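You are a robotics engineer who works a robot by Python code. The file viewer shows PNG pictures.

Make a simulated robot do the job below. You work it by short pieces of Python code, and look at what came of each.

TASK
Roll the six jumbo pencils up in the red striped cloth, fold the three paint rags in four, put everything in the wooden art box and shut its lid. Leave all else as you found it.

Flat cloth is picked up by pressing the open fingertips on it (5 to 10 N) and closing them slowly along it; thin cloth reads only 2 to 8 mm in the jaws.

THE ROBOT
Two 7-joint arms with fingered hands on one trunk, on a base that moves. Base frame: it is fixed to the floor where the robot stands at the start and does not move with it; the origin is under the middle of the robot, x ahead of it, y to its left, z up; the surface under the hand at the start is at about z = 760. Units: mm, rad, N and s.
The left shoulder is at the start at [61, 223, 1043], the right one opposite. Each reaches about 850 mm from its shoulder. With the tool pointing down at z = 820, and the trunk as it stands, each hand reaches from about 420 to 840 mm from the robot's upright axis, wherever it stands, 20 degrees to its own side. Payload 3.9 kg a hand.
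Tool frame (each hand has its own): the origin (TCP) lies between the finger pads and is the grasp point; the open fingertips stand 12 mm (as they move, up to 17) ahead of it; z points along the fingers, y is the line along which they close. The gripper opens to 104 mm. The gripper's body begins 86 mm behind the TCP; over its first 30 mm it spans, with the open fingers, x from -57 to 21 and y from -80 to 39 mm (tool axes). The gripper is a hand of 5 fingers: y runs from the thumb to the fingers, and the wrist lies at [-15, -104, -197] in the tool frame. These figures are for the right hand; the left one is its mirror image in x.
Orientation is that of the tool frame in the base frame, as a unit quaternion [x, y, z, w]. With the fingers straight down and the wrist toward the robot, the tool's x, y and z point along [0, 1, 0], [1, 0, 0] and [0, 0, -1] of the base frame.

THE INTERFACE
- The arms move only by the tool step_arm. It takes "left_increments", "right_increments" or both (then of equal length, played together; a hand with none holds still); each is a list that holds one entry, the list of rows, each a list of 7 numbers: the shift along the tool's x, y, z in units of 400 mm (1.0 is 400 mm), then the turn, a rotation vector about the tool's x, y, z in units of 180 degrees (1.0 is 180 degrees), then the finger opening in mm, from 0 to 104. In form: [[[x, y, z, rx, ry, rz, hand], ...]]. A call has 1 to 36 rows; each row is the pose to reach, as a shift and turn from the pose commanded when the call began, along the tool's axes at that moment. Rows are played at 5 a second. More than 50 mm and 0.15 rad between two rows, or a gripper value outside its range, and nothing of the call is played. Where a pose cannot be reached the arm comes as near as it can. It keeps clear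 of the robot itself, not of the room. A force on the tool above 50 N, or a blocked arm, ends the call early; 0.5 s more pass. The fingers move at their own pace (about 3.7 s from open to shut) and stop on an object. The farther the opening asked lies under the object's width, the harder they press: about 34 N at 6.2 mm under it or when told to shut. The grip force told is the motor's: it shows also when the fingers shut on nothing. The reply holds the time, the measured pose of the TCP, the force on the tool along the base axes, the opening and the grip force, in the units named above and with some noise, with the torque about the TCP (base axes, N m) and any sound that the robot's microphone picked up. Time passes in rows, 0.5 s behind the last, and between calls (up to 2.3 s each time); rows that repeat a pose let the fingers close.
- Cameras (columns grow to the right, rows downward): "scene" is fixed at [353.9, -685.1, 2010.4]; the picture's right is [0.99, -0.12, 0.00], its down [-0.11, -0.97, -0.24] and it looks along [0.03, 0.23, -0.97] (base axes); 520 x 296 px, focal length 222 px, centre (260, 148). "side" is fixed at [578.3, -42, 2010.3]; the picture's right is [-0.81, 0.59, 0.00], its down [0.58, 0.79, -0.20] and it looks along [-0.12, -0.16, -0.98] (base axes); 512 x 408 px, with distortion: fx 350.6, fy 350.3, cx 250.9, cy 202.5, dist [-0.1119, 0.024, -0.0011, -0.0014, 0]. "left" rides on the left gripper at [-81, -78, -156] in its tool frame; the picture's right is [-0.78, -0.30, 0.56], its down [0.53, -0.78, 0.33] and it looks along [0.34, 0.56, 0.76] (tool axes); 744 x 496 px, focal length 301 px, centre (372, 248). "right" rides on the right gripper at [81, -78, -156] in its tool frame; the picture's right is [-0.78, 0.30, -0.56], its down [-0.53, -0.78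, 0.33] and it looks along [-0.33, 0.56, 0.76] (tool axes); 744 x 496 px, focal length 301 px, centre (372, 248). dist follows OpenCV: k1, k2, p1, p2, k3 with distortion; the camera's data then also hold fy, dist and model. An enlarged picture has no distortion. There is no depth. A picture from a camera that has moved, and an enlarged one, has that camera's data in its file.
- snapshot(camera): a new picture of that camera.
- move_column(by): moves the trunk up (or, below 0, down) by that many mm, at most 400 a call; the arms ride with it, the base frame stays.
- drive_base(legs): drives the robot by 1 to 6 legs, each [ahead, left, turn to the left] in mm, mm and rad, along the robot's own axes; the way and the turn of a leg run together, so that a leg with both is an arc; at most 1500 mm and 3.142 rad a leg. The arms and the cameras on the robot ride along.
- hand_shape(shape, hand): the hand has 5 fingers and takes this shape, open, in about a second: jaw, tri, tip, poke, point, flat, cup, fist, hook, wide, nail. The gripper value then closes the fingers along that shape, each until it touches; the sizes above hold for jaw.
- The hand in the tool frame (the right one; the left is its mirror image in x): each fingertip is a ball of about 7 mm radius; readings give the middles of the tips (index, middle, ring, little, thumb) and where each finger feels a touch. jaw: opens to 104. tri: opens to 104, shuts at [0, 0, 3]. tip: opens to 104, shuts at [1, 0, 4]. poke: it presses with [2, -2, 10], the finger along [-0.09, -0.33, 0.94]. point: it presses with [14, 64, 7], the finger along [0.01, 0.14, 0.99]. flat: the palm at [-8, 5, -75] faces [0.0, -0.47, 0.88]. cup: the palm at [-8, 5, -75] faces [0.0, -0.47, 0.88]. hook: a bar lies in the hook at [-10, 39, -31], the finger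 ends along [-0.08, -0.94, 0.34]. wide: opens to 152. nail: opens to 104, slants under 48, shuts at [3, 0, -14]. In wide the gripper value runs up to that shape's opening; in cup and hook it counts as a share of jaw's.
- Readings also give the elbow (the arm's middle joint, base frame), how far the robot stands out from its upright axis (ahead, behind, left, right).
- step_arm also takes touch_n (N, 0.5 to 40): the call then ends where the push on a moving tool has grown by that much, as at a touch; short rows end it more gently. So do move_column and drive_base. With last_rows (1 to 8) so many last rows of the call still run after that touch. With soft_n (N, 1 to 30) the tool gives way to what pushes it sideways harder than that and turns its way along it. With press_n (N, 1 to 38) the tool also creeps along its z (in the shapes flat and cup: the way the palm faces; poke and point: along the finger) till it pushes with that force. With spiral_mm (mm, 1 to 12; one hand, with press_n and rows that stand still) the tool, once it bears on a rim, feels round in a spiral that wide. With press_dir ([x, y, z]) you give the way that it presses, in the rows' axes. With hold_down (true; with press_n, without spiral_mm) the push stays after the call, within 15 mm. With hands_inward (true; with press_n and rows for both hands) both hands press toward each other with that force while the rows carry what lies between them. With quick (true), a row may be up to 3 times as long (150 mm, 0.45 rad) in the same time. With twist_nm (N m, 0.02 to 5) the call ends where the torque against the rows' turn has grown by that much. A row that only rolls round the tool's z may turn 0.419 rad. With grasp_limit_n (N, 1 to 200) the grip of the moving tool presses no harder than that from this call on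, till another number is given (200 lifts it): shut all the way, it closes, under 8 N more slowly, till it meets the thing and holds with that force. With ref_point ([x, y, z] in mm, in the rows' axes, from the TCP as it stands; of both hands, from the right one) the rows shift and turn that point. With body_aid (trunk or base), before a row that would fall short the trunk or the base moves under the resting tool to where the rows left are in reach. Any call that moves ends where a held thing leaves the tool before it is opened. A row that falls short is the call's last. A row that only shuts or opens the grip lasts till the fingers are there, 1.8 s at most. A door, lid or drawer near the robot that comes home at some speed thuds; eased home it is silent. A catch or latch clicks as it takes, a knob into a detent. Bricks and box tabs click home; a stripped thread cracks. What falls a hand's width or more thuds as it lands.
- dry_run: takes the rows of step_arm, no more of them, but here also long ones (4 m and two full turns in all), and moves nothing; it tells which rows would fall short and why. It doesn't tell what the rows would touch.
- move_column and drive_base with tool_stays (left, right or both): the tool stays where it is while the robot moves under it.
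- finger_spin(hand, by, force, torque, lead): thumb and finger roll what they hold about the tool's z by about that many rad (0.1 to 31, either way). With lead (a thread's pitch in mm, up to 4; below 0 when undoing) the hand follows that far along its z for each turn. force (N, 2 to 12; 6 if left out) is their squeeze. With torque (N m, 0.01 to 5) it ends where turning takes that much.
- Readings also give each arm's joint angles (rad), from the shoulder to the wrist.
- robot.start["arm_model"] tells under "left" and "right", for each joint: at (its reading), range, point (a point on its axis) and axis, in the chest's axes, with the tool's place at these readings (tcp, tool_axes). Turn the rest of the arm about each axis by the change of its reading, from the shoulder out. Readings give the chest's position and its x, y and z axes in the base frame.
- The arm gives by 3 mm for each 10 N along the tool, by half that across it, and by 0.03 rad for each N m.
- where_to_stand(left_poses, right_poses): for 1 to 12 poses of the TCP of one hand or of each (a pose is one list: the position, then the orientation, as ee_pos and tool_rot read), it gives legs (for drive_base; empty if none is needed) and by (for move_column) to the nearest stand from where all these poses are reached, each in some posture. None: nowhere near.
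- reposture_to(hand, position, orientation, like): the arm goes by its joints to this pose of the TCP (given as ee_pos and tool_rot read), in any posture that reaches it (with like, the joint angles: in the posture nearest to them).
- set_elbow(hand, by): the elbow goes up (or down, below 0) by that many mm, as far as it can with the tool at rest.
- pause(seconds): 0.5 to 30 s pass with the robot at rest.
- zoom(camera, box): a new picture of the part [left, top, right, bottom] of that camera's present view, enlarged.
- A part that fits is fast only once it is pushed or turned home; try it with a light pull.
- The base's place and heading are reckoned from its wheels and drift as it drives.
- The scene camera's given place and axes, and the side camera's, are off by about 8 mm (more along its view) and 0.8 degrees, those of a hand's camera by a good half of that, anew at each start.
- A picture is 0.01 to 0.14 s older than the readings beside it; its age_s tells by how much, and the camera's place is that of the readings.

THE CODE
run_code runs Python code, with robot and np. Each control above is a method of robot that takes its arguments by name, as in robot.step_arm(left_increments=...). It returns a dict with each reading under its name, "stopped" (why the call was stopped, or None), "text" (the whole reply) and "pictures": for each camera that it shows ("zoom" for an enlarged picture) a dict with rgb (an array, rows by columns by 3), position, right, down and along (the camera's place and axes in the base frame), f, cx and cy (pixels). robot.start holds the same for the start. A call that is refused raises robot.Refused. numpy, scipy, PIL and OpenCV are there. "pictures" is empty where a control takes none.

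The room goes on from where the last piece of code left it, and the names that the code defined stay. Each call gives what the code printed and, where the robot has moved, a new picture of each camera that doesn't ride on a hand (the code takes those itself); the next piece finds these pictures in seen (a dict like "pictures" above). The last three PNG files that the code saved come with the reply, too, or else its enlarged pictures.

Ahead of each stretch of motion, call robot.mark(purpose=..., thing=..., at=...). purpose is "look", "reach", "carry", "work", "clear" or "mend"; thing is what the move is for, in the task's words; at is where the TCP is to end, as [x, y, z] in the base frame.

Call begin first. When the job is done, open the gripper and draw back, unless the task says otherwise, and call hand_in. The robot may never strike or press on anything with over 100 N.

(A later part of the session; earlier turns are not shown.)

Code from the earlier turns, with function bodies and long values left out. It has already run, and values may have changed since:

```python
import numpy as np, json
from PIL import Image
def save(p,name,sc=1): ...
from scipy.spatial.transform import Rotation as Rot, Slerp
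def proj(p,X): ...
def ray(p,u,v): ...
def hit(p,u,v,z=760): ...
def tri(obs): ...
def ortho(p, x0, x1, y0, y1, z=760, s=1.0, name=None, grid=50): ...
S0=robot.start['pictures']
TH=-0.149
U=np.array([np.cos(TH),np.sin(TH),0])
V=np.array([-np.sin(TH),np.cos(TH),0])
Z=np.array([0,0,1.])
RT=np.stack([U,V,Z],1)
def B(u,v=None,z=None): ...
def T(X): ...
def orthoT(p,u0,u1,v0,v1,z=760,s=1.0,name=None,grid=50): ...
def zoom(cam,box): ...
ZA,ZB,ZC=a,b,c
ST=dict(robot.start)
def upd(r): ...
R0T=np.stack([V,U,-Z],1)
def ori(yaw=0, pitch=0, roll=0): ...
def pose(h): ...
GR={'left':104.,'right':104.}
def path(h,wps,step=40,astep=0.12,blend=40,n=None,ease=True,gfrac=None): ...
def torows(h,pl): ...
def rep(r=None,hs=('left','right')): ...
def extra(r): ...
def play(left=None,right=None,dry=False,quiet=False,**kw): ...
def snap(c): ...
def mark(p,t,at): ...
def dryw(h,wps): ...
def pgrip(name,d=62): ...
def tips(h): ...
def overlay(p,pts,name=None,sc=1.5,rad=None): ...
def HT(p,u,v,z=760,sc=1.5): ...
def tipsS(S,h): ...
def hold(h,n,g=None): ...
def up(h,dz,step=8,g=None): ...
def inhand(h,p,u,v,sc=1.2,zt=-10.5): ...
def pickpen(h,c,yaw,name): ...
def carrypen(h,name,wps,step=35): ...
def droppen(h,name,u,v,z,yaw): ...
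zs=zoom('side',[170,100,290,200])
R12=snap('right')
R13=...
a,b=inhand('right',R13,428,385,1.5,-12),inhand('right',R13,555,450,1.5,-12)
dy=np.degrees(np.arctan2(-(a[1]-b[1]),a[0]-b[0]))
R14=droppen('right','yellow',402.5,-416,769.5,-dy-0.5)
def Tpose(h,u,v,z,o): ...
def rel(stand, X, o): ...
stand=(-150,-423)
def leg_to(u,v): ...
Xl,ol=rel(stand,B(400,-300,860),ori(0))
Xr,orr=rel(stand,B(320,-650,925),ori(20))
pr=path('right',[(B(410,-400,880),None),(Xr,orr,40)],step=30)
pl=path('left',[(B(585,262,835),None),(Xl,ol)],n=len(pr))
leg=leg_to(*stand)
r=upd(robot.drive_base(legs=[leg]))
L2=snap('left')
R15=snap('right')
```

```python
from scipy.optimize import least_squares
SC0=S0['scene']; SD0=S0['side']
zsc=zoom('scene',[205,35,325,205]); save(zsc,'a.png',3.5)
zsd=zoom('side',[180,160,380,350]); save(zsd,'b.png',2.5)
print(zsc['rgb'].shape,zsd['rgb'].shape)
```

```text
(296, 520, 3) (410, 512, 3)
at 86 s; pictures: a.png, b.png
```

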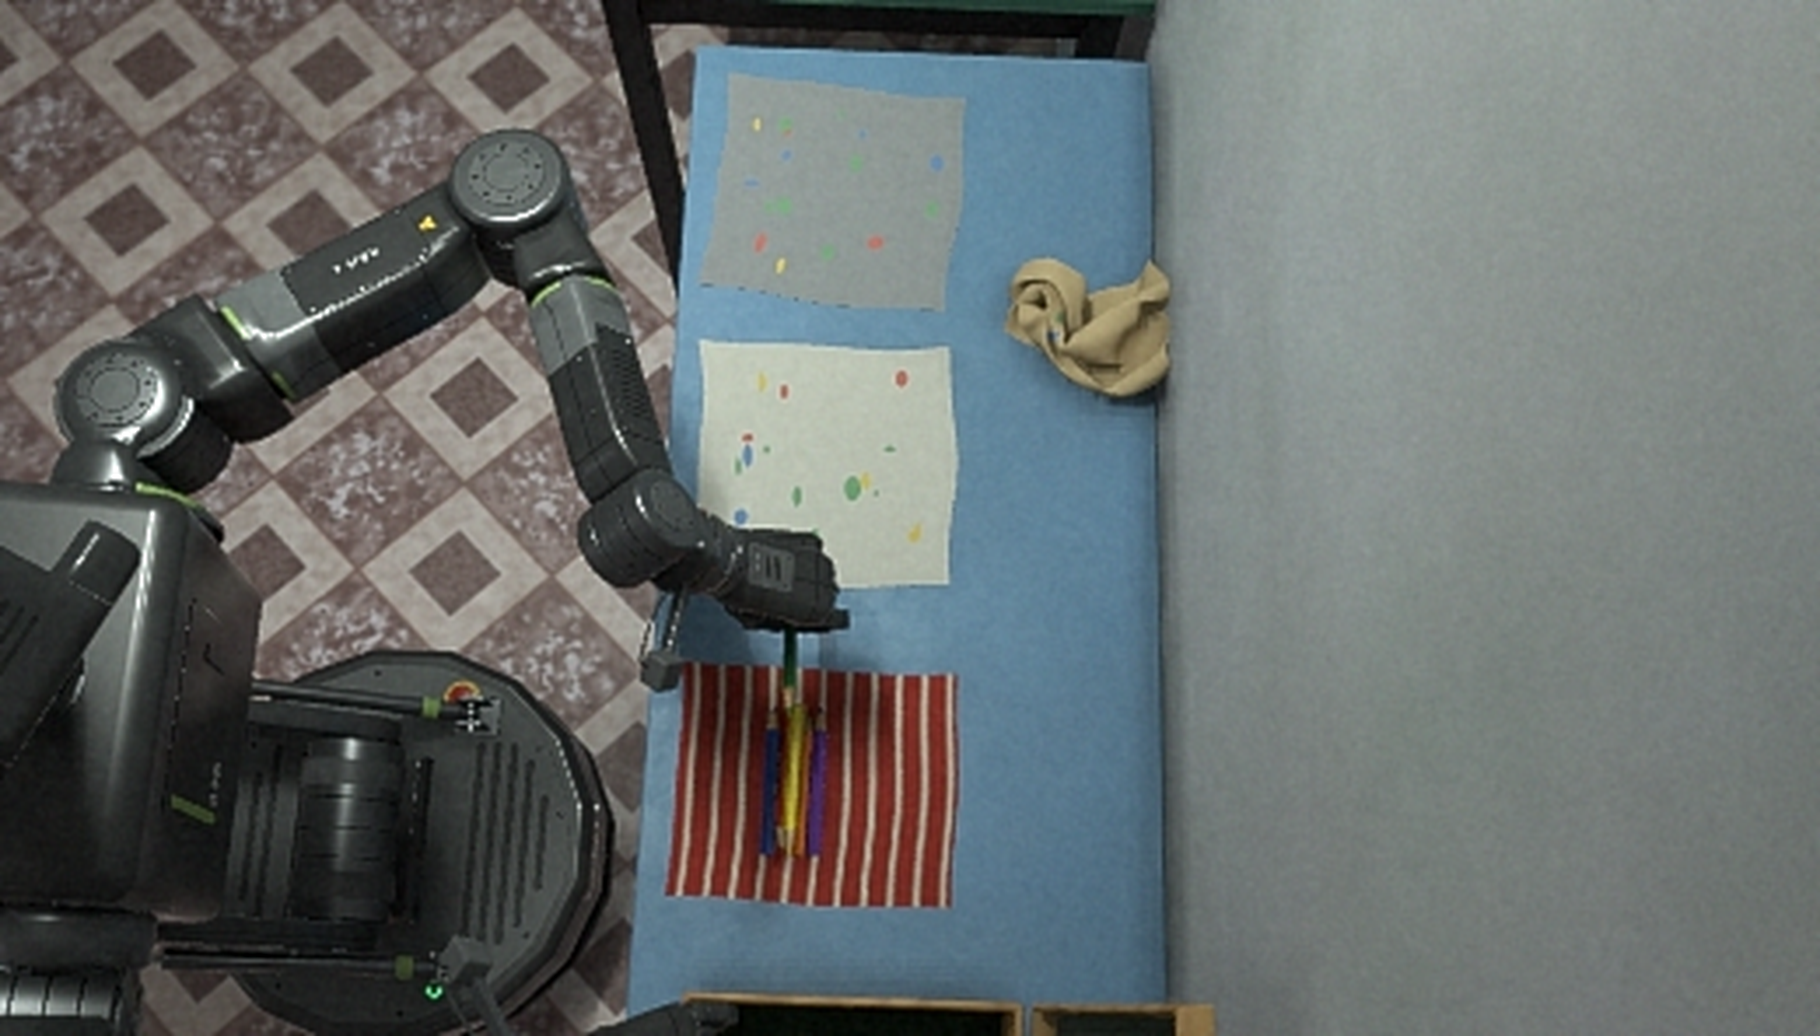

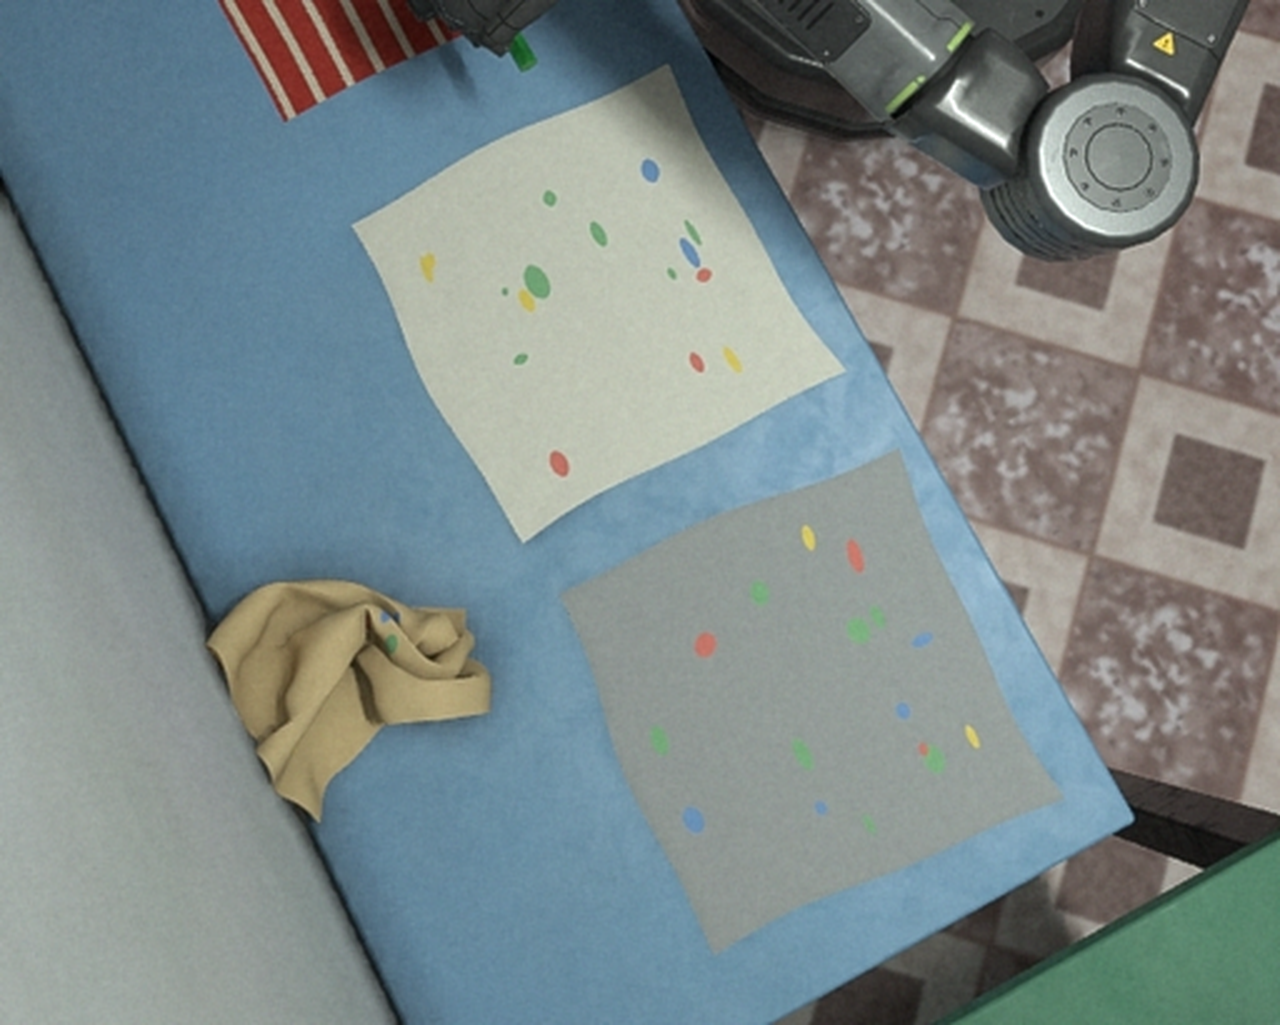

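```python
PIC={n:(globals()[n],'right',1.5,0) for n in ['R0','R1','R2','R4','R5','R6','R7','R8','R9','R10','R11','R12','R13','R14','ZA']}
PIC.update({n:(globals()[n],'left',1.5,0) for n in ['L0','L1','ZB']})
PIC.update(L2=(L2,'left',1.5,1),R15=(R15,'right',1.5,1),zs=(zs,'side',2,0),zsd=(zsd,'side',2.5,0),ZC=(ZC,'side',2.5,0),zsc=(zsc,'scene',3.5,0))
zc=760.3
LM=dict(
cFL=(zc,dict(R0=(445,319),R1=(415,518),R2=(435,128),R4=(468,143),R5=(460,171),R7=(463,109),R8=(451,138),R10=(437,138),R11=(400,161),R13=(458,154),R14=(431,173),L2=(589,302),R15=(364,53),zs=(382,680),zsd=(286,122),zsc=(958,675))),
cNL=(zc,dict(R0=(90,700),R4=(19,675),R5=(46,663),R7=(8,573),R8=(36,565),R13=(10,706),R14=(52,727),L2=(783,731),zs=(886,437))),
cFR=(zc,dict(R1=(735,672),R12=(422,481),L2=(896,80),R15=(515,247),zs=(180,274),zsc=(952,907))),
cNR=(zc,dict(R15=(254,398),zs=(674,47),zsc=(666,895))),
wFR=(zc,dict(R0=(340,241),R1=(188,443),R4=(307,22),R5=(309,62),R8=(304,26),R10=(263,13),R11=(219,49),R13=(293,36),R14=(261,67),R6=(597,712),zsd=(353,227),zsc=(949,583))),
wFL=(zc,dict(L0=(761,555),zsd=(524,544),zsc=(949,347))),
wNL=(zc,dict(zsd=(846,371),zsc=(700,340))),
g1=(zc,dict(R0=(45,118),L0=(948,602),zsd=(521,359),zsc=(889,449))),
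g2=(zc,dict(R0=(54,205),L0=(1060,649),zsd=(537,281),zsc=(852,488))),
g3=(zc,dict(R0=(75,311),zsd=(550,198),zs=(792,798))),
r1=(zc,dict(L0=(829,606),zsd=(559,463),zsc=(902,378))),
b1=(zc,dict(L2=(505,700),zs=(947,755),zsd=(650,170),zsc=(741,517))),
gFL=(zc,dict(L1=(607,620),zsd=(715,955),zsc=(965,99))),
gb=(zc,dict(L1=(807,602),zsd=(694,820),zsc=(937,162))),
gg=(zc,dict(L1=(967,538),zsd=(659,740),zsc=(932,209))),
gr=(zc,dict(L0=(667,675),zsd=(705,644),zsc=(875,243))),
gNL=(zc,dict(zsd=(1062,799),zsc=(730,74))),
bt=(765.3,dict(ZA=(188,50),ZB=(258,606),R6=(366,372))),
ot=(765.3,dict(ZA=(400,69),ZB=(249,346),R1=(126,16),R6=(502,296),R9=(363,374))),
pt=(765.3,dict(ZA=(570,463),R1=(361,390))),
gt=(765.3,dict(L1=(768,386),L0=(583,537))),
bFL=(759.3,dict(R12=(398,261),ZC=(762,948))),
bNL=(759.3,dict(R15=(397,466),ZC=(1218,735))))
def corr(p,c):
    M=np.stack([p['right'],p['down'],p['along']],1); q=dict(p); q['position']=p['position']+M@c[:3]
    M2=M@Rot.from_rotvec(c[3:]).as_matrix(); q['right'],q['down'],q['along']=M2.T; return q
def move2d(p,d,c0):
    Rz=Rot.from_rotvec(Z*d[2]); q=dict(p); q['position']=Rz.apply(p['position']-c0)+c0+np.array([d[0],d[1],0])
    for k in('right','down','along'): q[k]=Rz.apply(p[k])
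    return q
cams=['right','left','side','scene']; names=list(LM); C0=B(400,-423,0)
X0=[np.mean([hit(PIC[k][0],u/PIC[k][2],v/PIC[k][2],LM[n][0])[:2] for k,(u,v) in LM[n][1].items()],0) for n in names]
def res(x,show=False):
    C={c:x[6*i:6*i+6] for i,c in enumerate(cams)}; d=x[24:27]; r=[]
    Q={k:(move2d(corr(p,C[c]),d,C0) if dr else corr(p,C[c])) for k,(p,c,s,dr) in PIC.items()}
    for i,n in enumerate(names):
        X=np.r_[x[27+2*i:29+2*i],LM[n][0]]
        for k,(u,v) in LM[n][1].items():
            s=PIC[k][2]; e=(hit(Q[k],u/s,v/s,X[2])-X)[:2]; r+=list(e/0.8)
            if show and np.linalg.norm(e)>2: print(n,k,e)
    for c in cams:
        k=1 if c in('right','left') else 2; r+=list(C[c][:3]/(3*k))+list(C[c][3:]/(0.005*k))
    r+=list(d/np.array([15,15,.02])); return np.array(r)
sol=least_squares(res,np.r_[np.zeros(27),np.ravel(X0)],loss='soft_l1'); x=sol.x; res(x,True)
CAL={c:x[6*i:6*i+6] for i,c in enumerate(cams)}
for c in cams: print(c,CAL[c][:3],np.degrees(CAL[c][3:]).round(2).tolist())
print('drift',x[24:26],np.degrees(x[26]),'rms',np.sqrt(np.mean(res(x)**2)))
LMT={n:T(np.r_[x[27+2*i:29+2*i],LM[n][0]]) for i,n in enumerate(names)}
for n in names: print(n,LMT[n])
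DR1=x[24:27].copy()
```

```text
cFL zsc [ 0.5 -2.1]
right [-1.2 -4.2  2.7] [-0.13, 0.12, 0.1]
left [ 0.4 -3.3  9.4] [0.08, -0.17, -0.08]
side [ 0.2 -0.3  2.3] [-0.07, -0.12, 0.38]
scene [8.5 5.7 9.8] [-0.2, 1.1, 0.46]
drift [-0.9  0.9] -0.23425688171030018 rms 0.6151720104925327
cFL [ 548.3 -314.9  760.3]
cNL [ 289.5 -309.4  760.3]
cFR [ 544.3 -534.8  760.3]
cNR [ 285.3 -529.1  760.3]
wFR [ 540.5 -226.4  760.3]
wFL [537.7  22.6 760.3]
wNL [287.4  22.9 760.3]
g1 [479.9 -88.6 760.3]
g2 [ 444.8 -130.9  760.3]
g3 [ 409.1 -179.   760.3]
r1 [491.  -13.2 760.3]
b1 [ 337.4 -163.9  760.3]
gFL [551.7 310.5 760.3]
gb [523.1 232.1 760.3]
gg [518.6 177.2 760.3]
gr [461.6 137.2 760.3]
gNL [303.5 331.9 760.3]
bt [613.  -73.  765.3]
ot [ 686.8 -103.8  765.3]
pt [ 587.6 -266.8  765.3]
gt [596.4 192.3 765.3]
bFL [ 597.  -620.9  759.3]
bNL [ 321.  -617.6  759.3]
at 86 s; pictures: none, as the robot has not moved
```

```python
TH0=-0.149; RT0=RT.copy()
def setframe(th,O):
    global TH,U,V,RT,R0T,O0
    TH=th;U=np.array([np.cos(TH),np.sin(TH),0]);V=np.array([-np.sin(TH),np.cos(TH),0]);RT=np.stack([U,V,Z],1);R0T=np.stack([V,U,-Z],1);O0=np.array(O,float)
Rd=Rot.from_rotvec(Z*DR1[2]); setframe(TH0-DR1[2],Rd.inv().apply(-C0-np.r_[DR1[:2],0])+C0)
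def B(u,v=None,z=None):
    t=np.array([u,v,z],float) if v is not None else np.asarray(u,float)
    return t@RT.T+O0
def T(X): return (np.asarray(X,float)-O0)@RT
def fix(p,c):
    q=corr(p,CAL[c]); q['cam']=c
    if c in('side','scene'):
        q['position']=B(q['position']@RT0)
        for k in('right','down','along'): q[k]=(q[k]@RT0)@RT.T
    q['T']=dict(position=T(q['position']),**{k:q[k]@RT for k in('right','down','along')})
    return q
def asT(p): return {**p,**p['T']}
def snap(c): return fix(robot.snapshot(camera=c)['pictures'][c],c)
def zoom(c,box): return fix(robot.zoom(camera=c,box=[int(b) for b in box])['pictures']['zoom'],c)
def orthoT(p,u0,u1,v0,v1,z=760.3,s=1.0,name=None,grid=50): return ortho(asT(p),u0,u1,v0,v1,z,s,name,grid)
def HT(p,u,v,z=760.3,sc=1.5): return hit(asT(p),u/sc,v/sc,z)
def TRI(*obs): return tri([(asT(p),u/s,v/s) for p,u,v,s in obs])
def zoomT(c,u0,u1,v0,v1,z=770):
    p=asT(snap(c)); uv=proj(p,np.array([[u,v,z] for u in(u0,u1) for v in(v0,v1)])); H,W=p['rgb'].shape[:2]
    return zoom(c,[max(0,uv[:,0].min()),max(0,uv[:,1].min()),min(W,uv[:,0].max()),min(H,uv[:,1].max())])
L2c=fix(L2,'left');R15c=fix(R15,'right')
print('yellow tip',TRI((L2c,1058,281,1.5),(R15c,372,270,1.5)),'blue tip',TRI((L2c,757,492,1.5),(R15c,198,118,1.5)))
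print('green tip',TRI((L2c,745,366,1.5),(R15c,265,28,1.5)), T(pose('left')[0]))
for n,z,pts in [('purple',767.5,[(712,418),(757,390),(1000,262)]),('orange',767.5,[(1028,282)]),('yellow',778,[(732,445),(992,313)]),('red',767.5,[(745,468),(1003,337)]),('blue',767.5,[(757,492),(806,467),(1097,333)])]: print(n,[HT(L2c,u,v,z) for u,v in pts])
print(inhand('left',L2c,745,366,1.5,-9.5),inhand('left',L2c,680,400,1.5,-9.5),inhand('left',L2c,500,500,1.5,-9.5))
```

```text
yellow tip (array([ 399.1, -496.1,  770.8]), [0.6291362461310989, 0.629136246131221]) blue tip (array([ 378.2, -350.5,  764.1]), [0.20484419365072665, 0.20484419365083817])
green tip (array([ 396.9, -380.3,  858.3]), [0.22006659157863762, 0.22006659157865238]) [ 399.5 -300.6  860.1]
purple [array([ 421.6, -350.4,  767.5]), array([ 422.7, -377.7,  767.5]), array([ 418.4, -490.4,  767.5])]
orange [array([ 404.9, -490.7,  767.5])]
yellow [array([ 400.3, -353.5,  778. ]), array([ 397.4, -469.6,  778. ])]
red [array([ 390.3, -351.9,  767.5]), array([ 389.7, -469.5,  767.5])]
blue [array([ 377.7, -351. ,  767.5]), array([ 378. , -376.3,  767.5]), array([ 375.2, -491. ,  767.5])]
[-79.7  -7.3  -9.5] [-56.8  -6.   -9.5] [24.1 -3.5 -9.5]
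at 86 s; pictures: none, as the robot has not moved
```

```python
o=ori(-0.5,0,-7.5)
mark('carry','green jumbo pencil',B(388.5,-411,777.5))
play(left=path('left',[(B(389,-405,820),o),(B(388.5,-410,777.5),o)],step=22)+[(B(388.5,-410,777.5),o,6)])
L3=snap('left');R16=snap('right');save(L3,'l.png',1.5);save(zoomT('right',330,480,-530,-330),'r.png',1.5)
```

```text
| left_touch: [[-2.1, 7.4, -7.4], -, -, -, [-2.5, -7.2, -11.3]] / left joints allow a turn about the tool's z of: [0.873, -5.061]
left T [ 388.7 -410.1  777.5] F [-0.5 -0.2  1.1] w 6.1 gf 0.1 q [1.52, 0.46, -1.52, 1.85, -2.41, 1.35, -1.65]
at 89 s; pictures: scene, side, l.png, r.png
```

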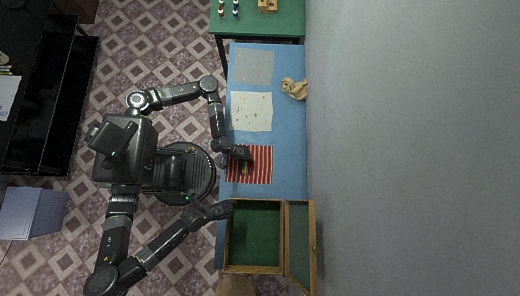

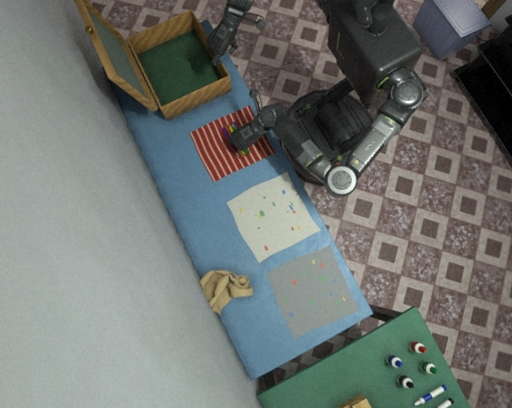

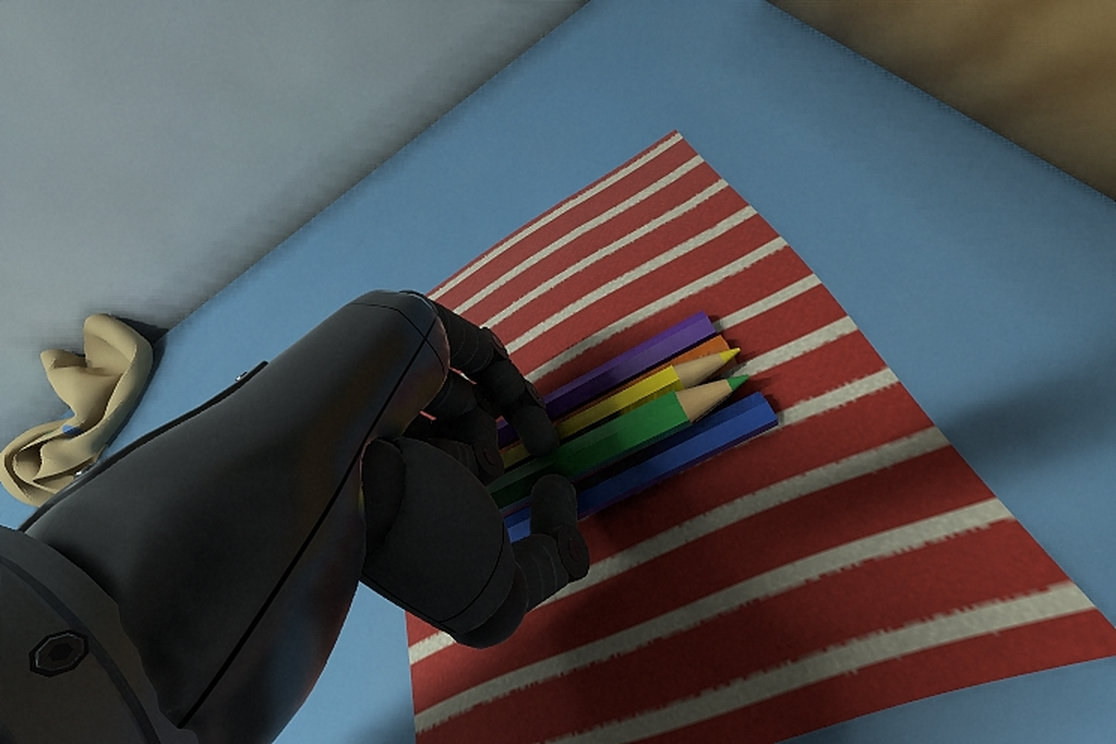

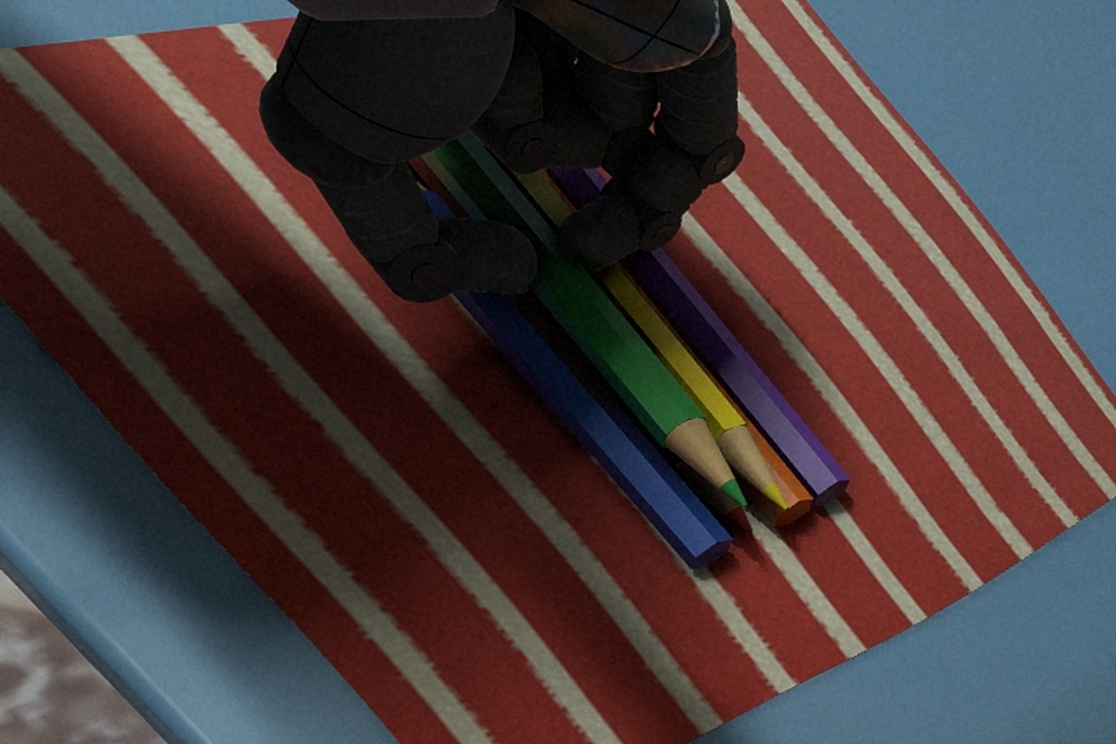

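```python
mark('clear','green jumbo pencil',B(375,-375,850))
p,o=pose('left')
play(left=[(p+Z*1,o,12),(p+Z*2,o,22),(p+Z*4,o,24)]+[(p+Z*z,o,26) for z in (14,30)]+[(B(385,-402,830),o,26),(B(378,-385,848),o,26),(B(375,-378,852),o,26)])
mark('reach','red striped cloth',B(308,-508,800))
upd(robot.hand_shape(shape='tip',hand='left'));upd(robot.hand_shape(shape='tip',hand='right'));GR['left']=GR['right']=104
pl=path('left',[(B(318,-332,835),ori(-28),55),(B(311,-332,800),ori(-30),30)],n=14)
pr=path('right',[(B(305,-560,915),ori(28),70),(B(303,-512,860),ori(30),50),(B(307,-508,800),ori(30),30)],n=14)
play(left=pl,right=pr,dry=True)
play(left=pl,right=pr)
print(ST['left_fingertips'],ST['right_fingertips'])
L4=snap('left');R17=snap('right');save(L4,'l.png',1.5);save(R17,'r.png',1.5)
```

```text
| left joints allow a turn about the tool's z of: [0.873, -5.411]
left T [ 375.1 -377.4  851.9] F [-0.3 -0.2  0.2] w 26.7 gf 0.0 q [1.64, 0.57, -1.43, 1.98, -2.25, 1.45, -1.7]
DRY every row is in reach
left fingertips at the last pose, as now bent (base frame): [[305.0, -412.0, 798.0], [261.0, -366.0, 847.0], [269.0, -351.0, 856.0], [276.0, -341.0, 863.0], [212.0, -338.0, 799.0]]
right fingertips at the last pose, as now bent (base frame): [[282.0, -528.0, 797.0], [229.0, -558.0, 847.0], [232.0, -574.0, 856.0], [234.0, -585.0, 862.0], [175.0, -570.0, 798.0]]
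  | left joints allow a turn about the tool's z of: [0.524, -5.585] / right joints allow a turn about the tool's z of: [0.349, -0.349]
left T [ 310.7 -331.   800.7] F [0.2 0.2 0.2] w 29.4 gf 0.1 q [1.56, 0.83, -1.51, 2.2, -2.23, 1.17, -2.2]
right T [ 307.  -507.5  799.9] F [-0.3 -0.2  0. ] w 31.3 gf 0.1 q [-0.95, 2.51, 0.9, 2.2, 0.89, -0.77, 1.39]
[[0.3, 20.2, 3.7], [8.6, -3.7, -48.2], [24.5, -6.9, -56.5], [36.2, -8.6, -62.3], [0.2, -22.3, 2.7]] [[-0.7, 21.2, 3.4], [-8.4, -3.6, -47.9], [-24.8, -7.1, -56.0], [-35.4, -8.5, -63.1], [0.0, -22.0, 3.6]]
at 97 s; pictures: scene, side, l.png, r.png
```

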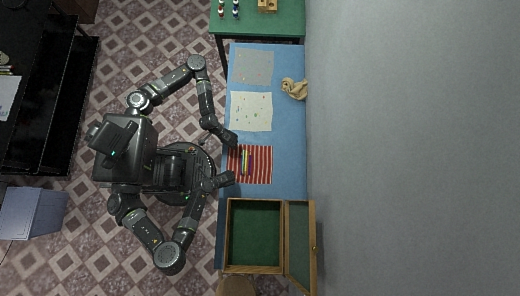

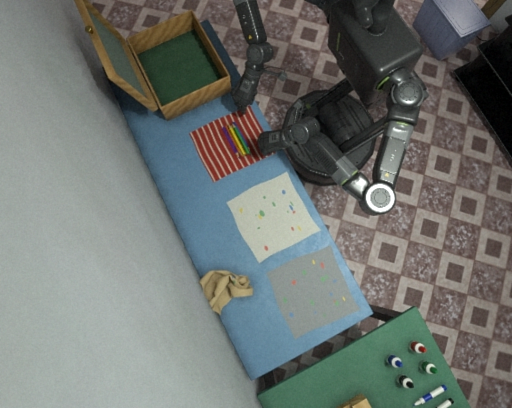

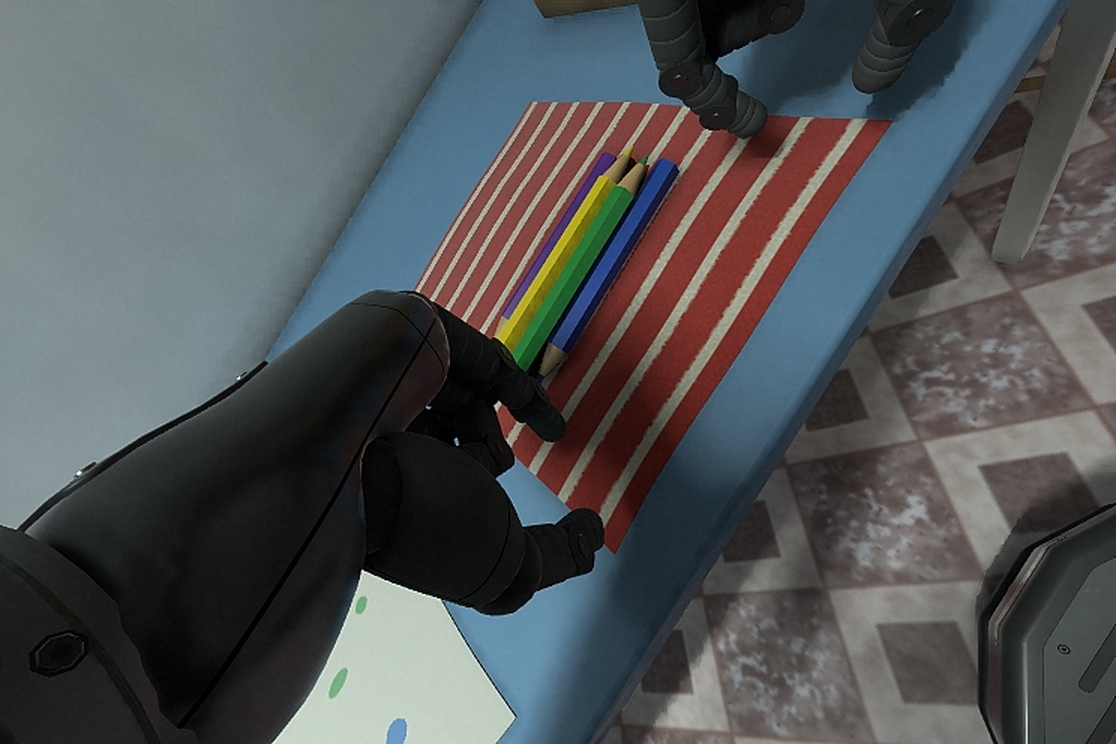

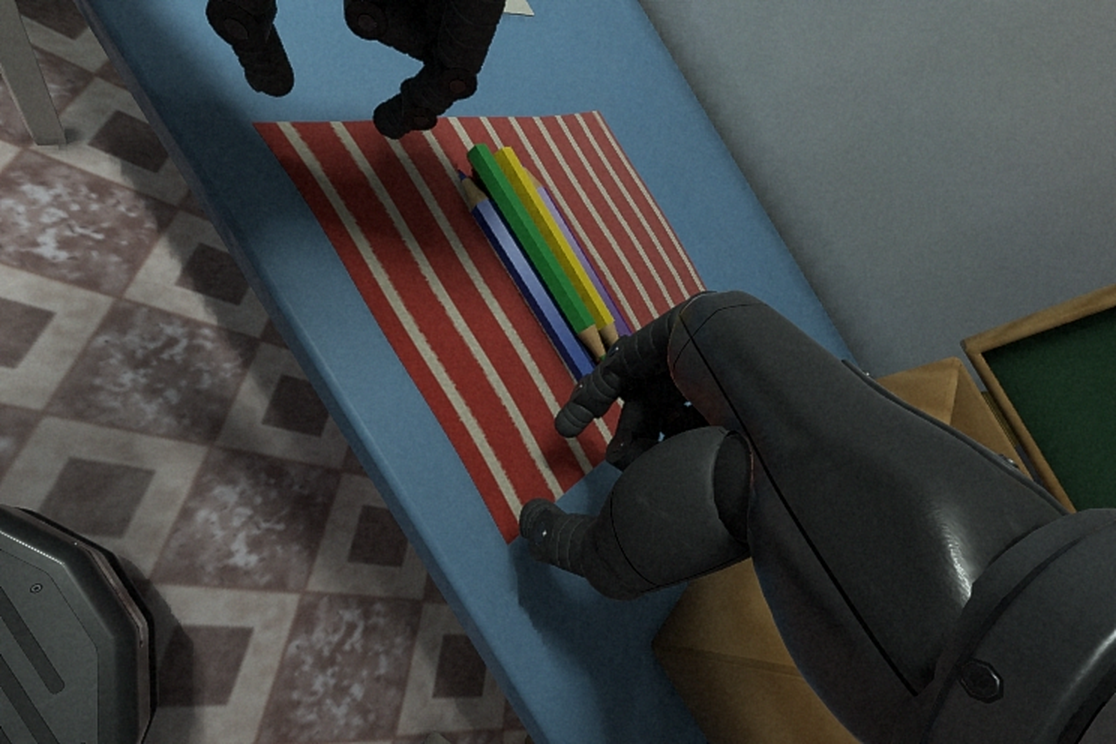

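```python
print('corners',HT(L4,613,553),HT(R17,254,123),HT(R17,508,545),HT(L4,893,121))
print(T(tips('left'))[[0,4]],T(tips('right'))[[0,4]])
mark('reach','red striped cloth',B(308,-507,771))
pl=path('left',[(B(312.5,-332,773),ori(-30),30)],step=14);pr=path('right',[(B(308.5,-507,773),ori(30),30)],n=len(pl))
play(left=pl,right=pr,quiet=True)
play(left=hold('left',4),right=hold('right',4),press_n=6)
def closing(h,gs=(26,22,18,14,8,0,0,0)):
    p,r=pose(h); return [(p,r,g) for g in gs]
mark('work','red striped cloth',B(308,-507,770))
play(left=closing('left'),right=closing('right'),press_n=6,grasp_limit_n=20)
L5=snap('left');R18=snap('right');save(L5,'l.png',1.5);save(R18,'r.png',1.5)
```

```text
corners [ 290.4 -308.9  760.3] [ 290.1 -309.2  760.3] [ 285.7 -528.8  760.3] [ 285.6 -529.1  760.3]
[[ 328.3 -340.8  797. ]
 [ 291.5 -319.6  798. ]] [[ 325.8 -497.5  796.4]
 [ 287.9 -518.4  796.4]]
  | left_touch: [[-3.2, 23.7, 11.4], -, -, -, [-3.5, -26.2, 12.0]] / right_touch: [-, -, -, -, [3.0, -20.5, 12.4]] / left joints allow a turn about the tool's z of: [0.524, -5.585] / right joints allow a turn about the tool's z of: [0.349, -0.349]
left T [ 312.8 -332.8  772.1] F [-0.6  0.   6.8] w 29.8 gf 0.1 q [1.49, 0.82, -1.54, 2.17, -2.32, 1.13, -2.19]
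right T [ 308.7 -506.5  771.1] F [ 0.3 -0.4  6. ] w 26.9 gf 0.9 q [-1.04, 2.52, 0.88, 2.17, 0.78, -0.76, 1.43]
  | left joints allow a turn about the tool's z of: [0.524, -5.585] / right joints allow a turn about the tool's z of: [0.349, -0.349]
left T [ 313.2 -332.4  770.3] F [-1.1 -0.4  7. ] w 5.0 gf 20.0 q [1.49, 0.82, -1.54, 2.16, -2.32, 1.12, -2.19]
right T [ 308.3 -506.2  769.8] F [-0.3  0.8  5.3] w 5.7 gf 20.5 q [-1.04, 2.52, 0.88, 2.17, 0.77, -0.76, 1.44]
at 104 s; pictures: scene, side, l.png, r.png
```

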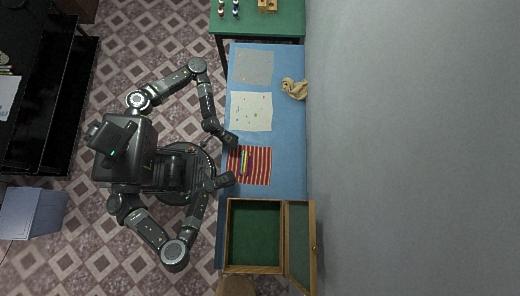

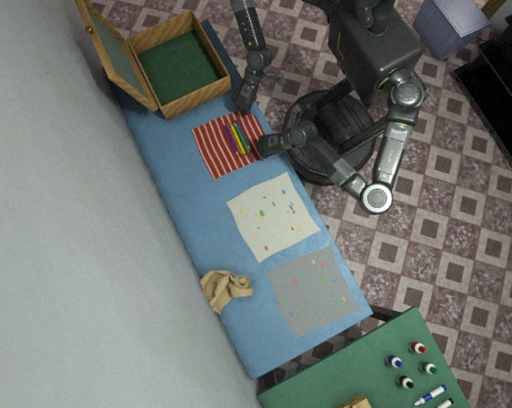

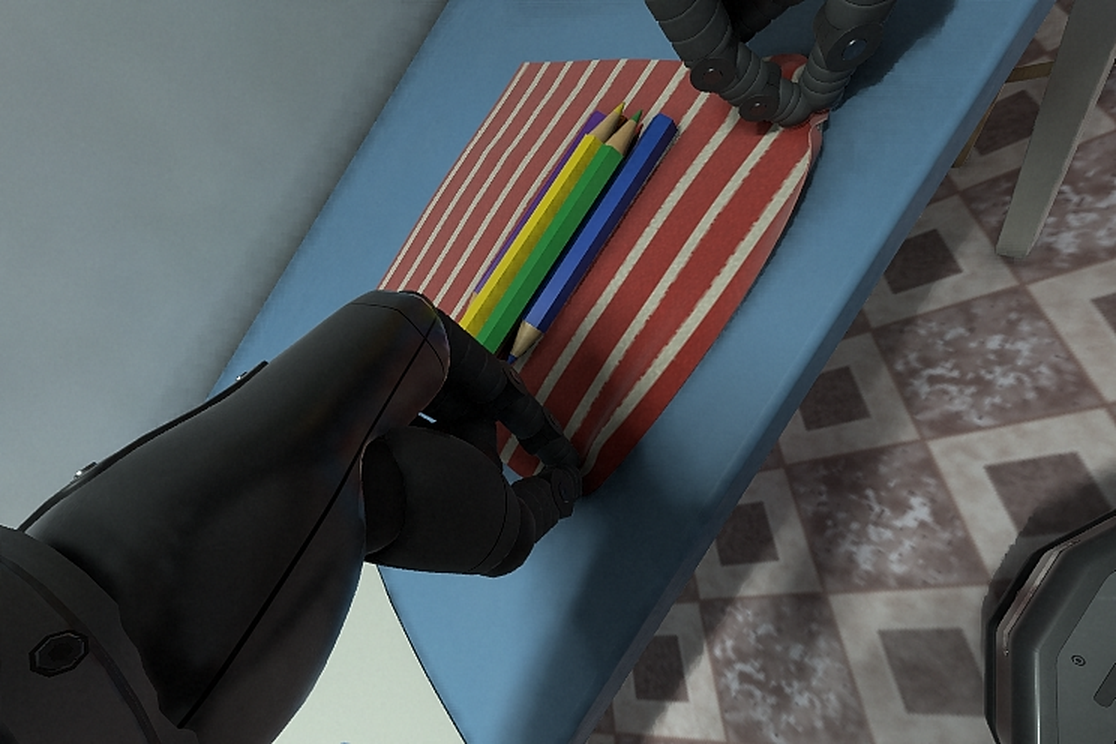

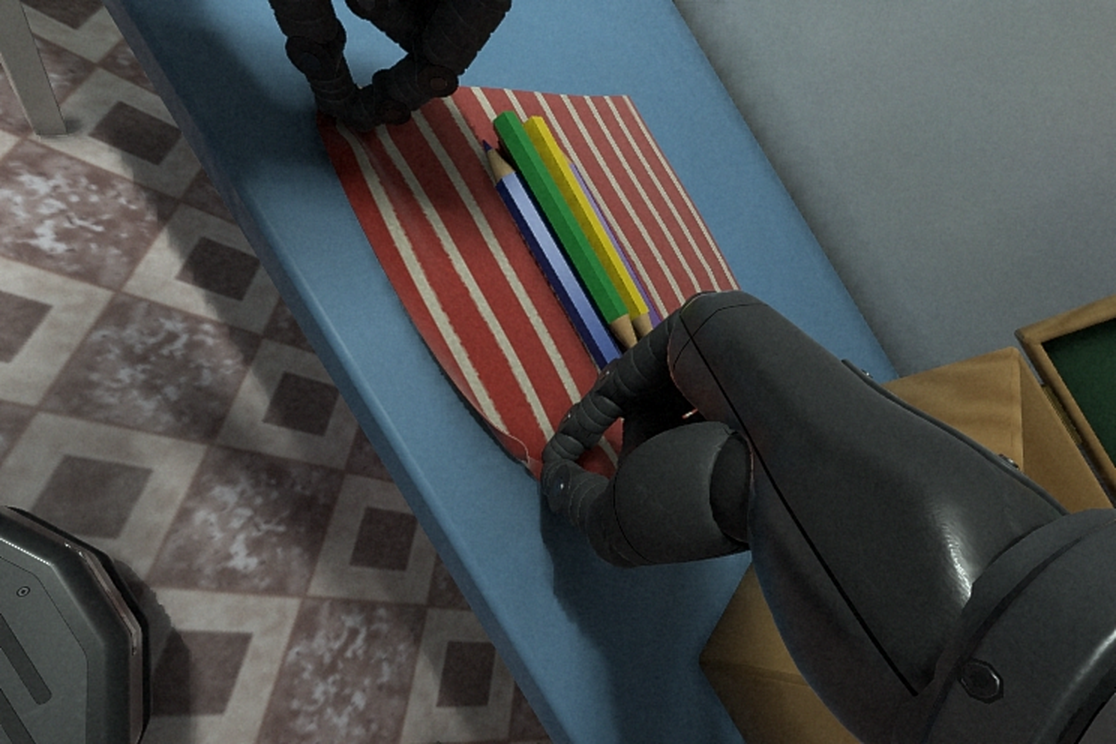

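```python
mark('work','red striped cloth',B(405,-507,803))
def both(wl,wr,step=14,**k):
    a=path('left',wl,step=step,**k);b=path('right',wr,step=step,**k);n=max(len(a),len(b))
    return dict(left=path('left',wl,step=step,n=n,**k),right=path('right',wr,step=step,n=n,**k))
play(**both([(B(322,-331,797),None),(B(362,-330,816),None),(B(392,-330,812),None)],[(B(318,-507,797),None),(B(358,-509,816),None),(B(388,-509,812),None)],step=12))
L6=snap('left');R19=snap('right');save(L6,'l.png',1.5);save(R19,'r.png',1.5);save(zoomT('side',270,560,-560,-290),'a.png',2)
```

```text
| left joints allow a turn about the tool's z of: [0.524, -5.585] / right joints allow a turn about the tool's z of: [0.349, -0.349] / stopped in row 4 (left hand): the held thing left the tool; the commanded pose is now the measured one
STOPPED: stopped in row 4 (left hand): the held thing left the tool; the commanded pose is now the measured one
left T [ 325.  -330.4  793.5] F [0.1 0.3 0.1] w 0.0 gf 3.1 q [1.54, 0.81, -1.51, 2.14, -2.23, 1.14, -2.23]
right T [ 321.3 -507.9  793.8] F [-0.1 -0.5 -0.1] w 0.0 gf 2.6 q [-0.96, 2.52, 0.88, 2.15, 0.89, -0.72, 1.36]
at 105 s; pictures: scene, side, l.png, r.png, a.png
```

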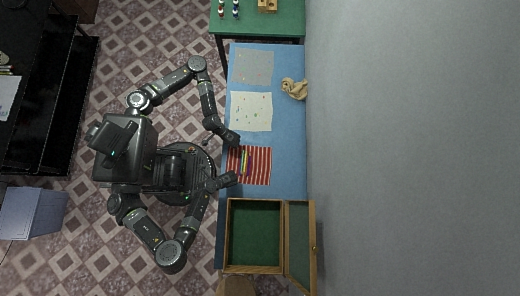

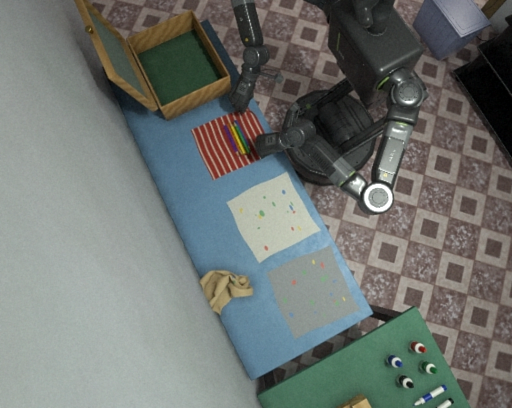

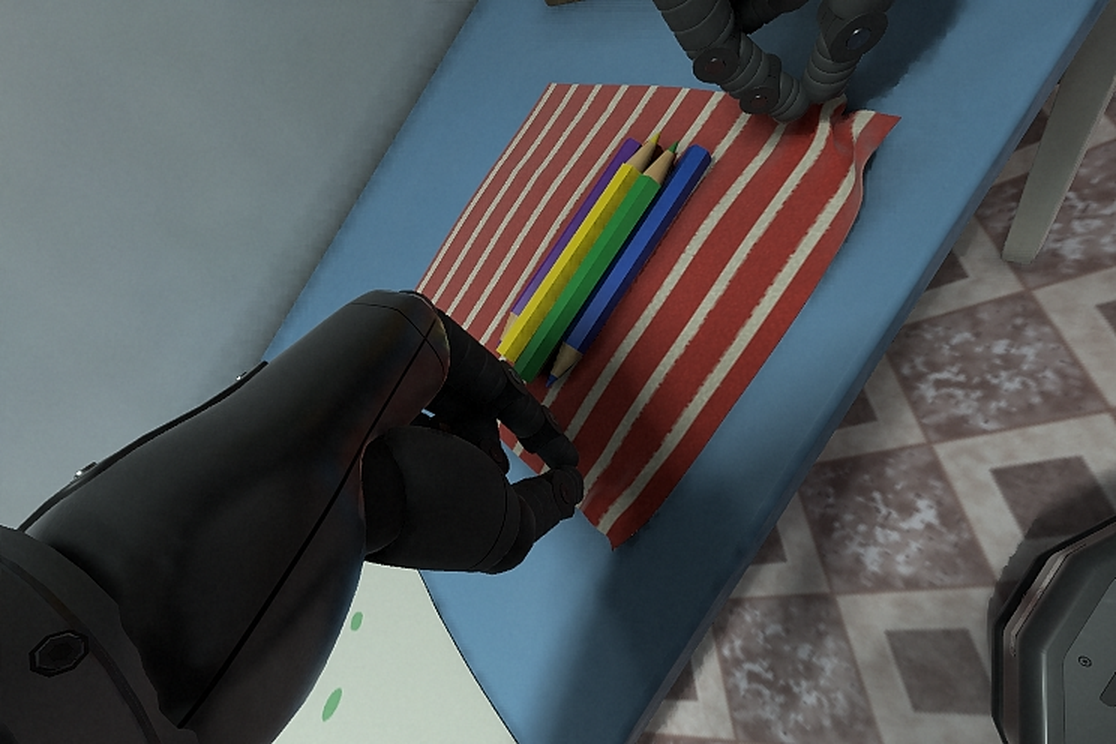

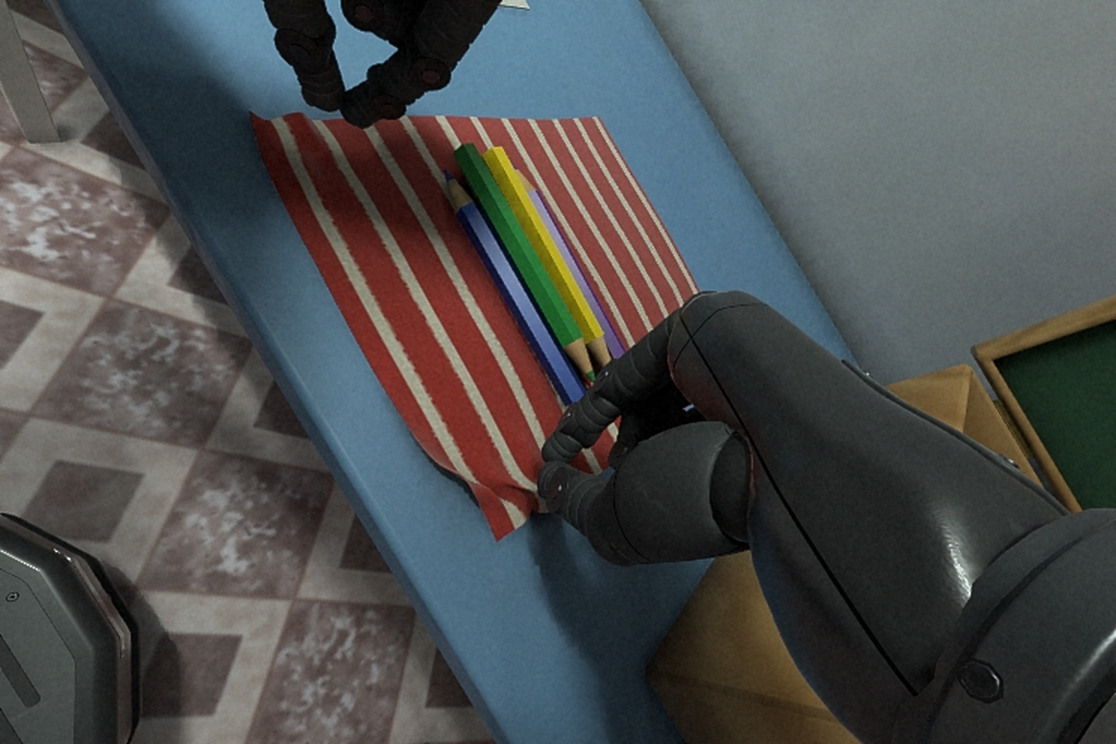

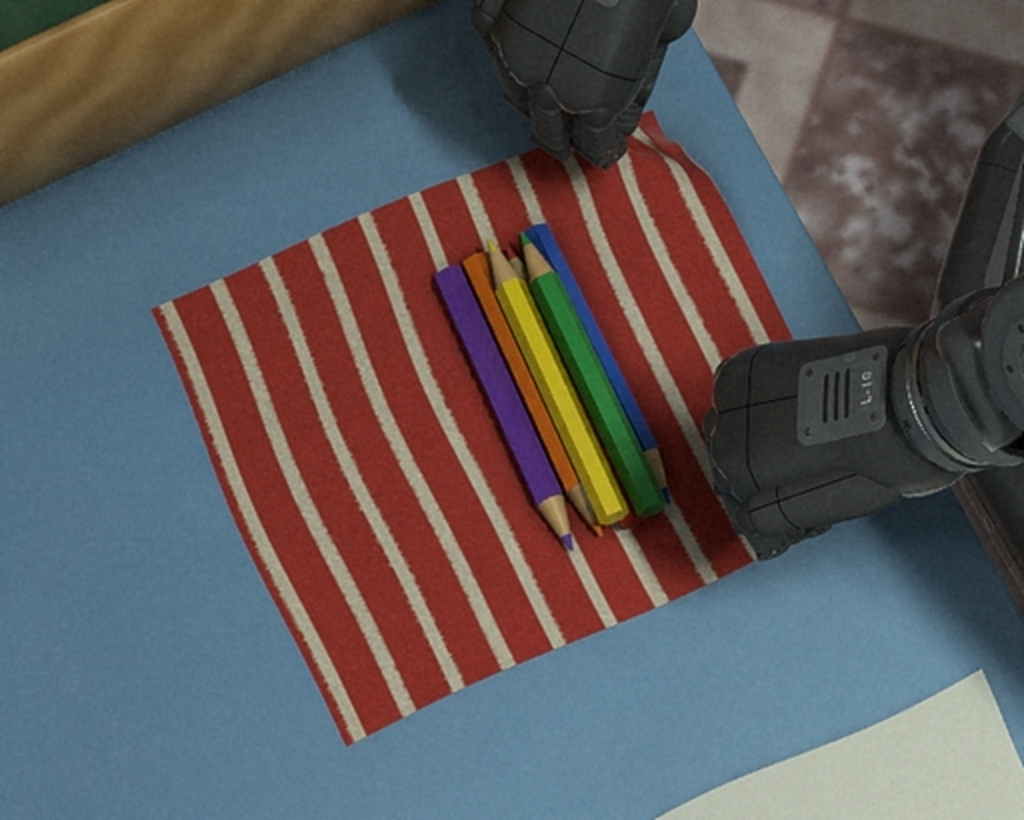

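```python
cl=TRI((L6,613,549,1.5),(R19,251,111,1.5));cr=TRI((L6,901,118,1.5),(R19,497,541,1.5));print(cl,cr)
print('blue',HT(L6,550,386,767.5),HT(L6,700,155,767.5),'far',HT(L6,551,83),HT(R19,599,117))
mark('mend','red striped cloth',B(312,-499,771))
upd(robot.hand_shape(shape='tri',hand='left'));upd(robot.hand_shape(shape='tri',hand='right'));GR['left']=GR['right']=104
print(ST['right_fingertips'])
```

```text
(array([ 299.6, -313.6,  766.1]), [0.3508036220226069, 0.3508036220225343]) (array([ 294.1, -522.7,  761.2]), [0.24866111179550143, 0.24866111179536302])
blue [ 373.2 -354.7  767.5] [ 368.6 -492.4  767.5] far [ 534.2 -543.2  760.3] [ 547.1 -322.8  760.3]
[[8.9, 57.4, 2.7], [-9.1, 51.0, 5.1], [-23.1, -8.4, -58.9], [-36.7, -8.9, -63.4], [-0.9, -61.2, 1.2]]
at 107 s; pictures: scene, side
```

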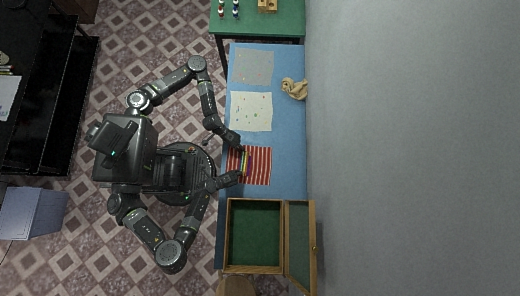

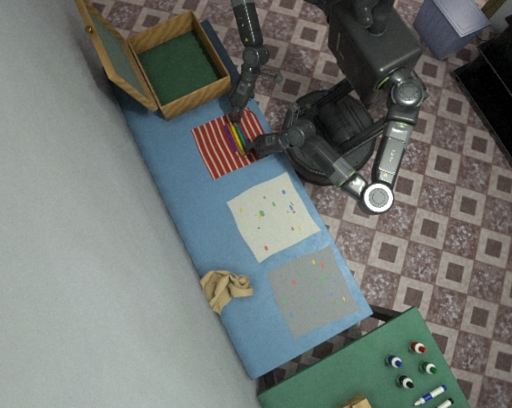

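```python
L7=snap('left');R20=snap('right');save(L7,'l.png',1.5);save(R20,'r.png',1.5)
a=orthoT(L7,250,450,-560,-280,s=3,grid=20);b=orthoT(R20,250,450,-560,-280,s=3,grid=20)
im=Image.new('RGB',(840,1200));im.paste(a,(0,0));im.paste(b,(0,600));im.save('o.png')
```

```text
at 109 s; pictures: l.png, r.png, o.png
```

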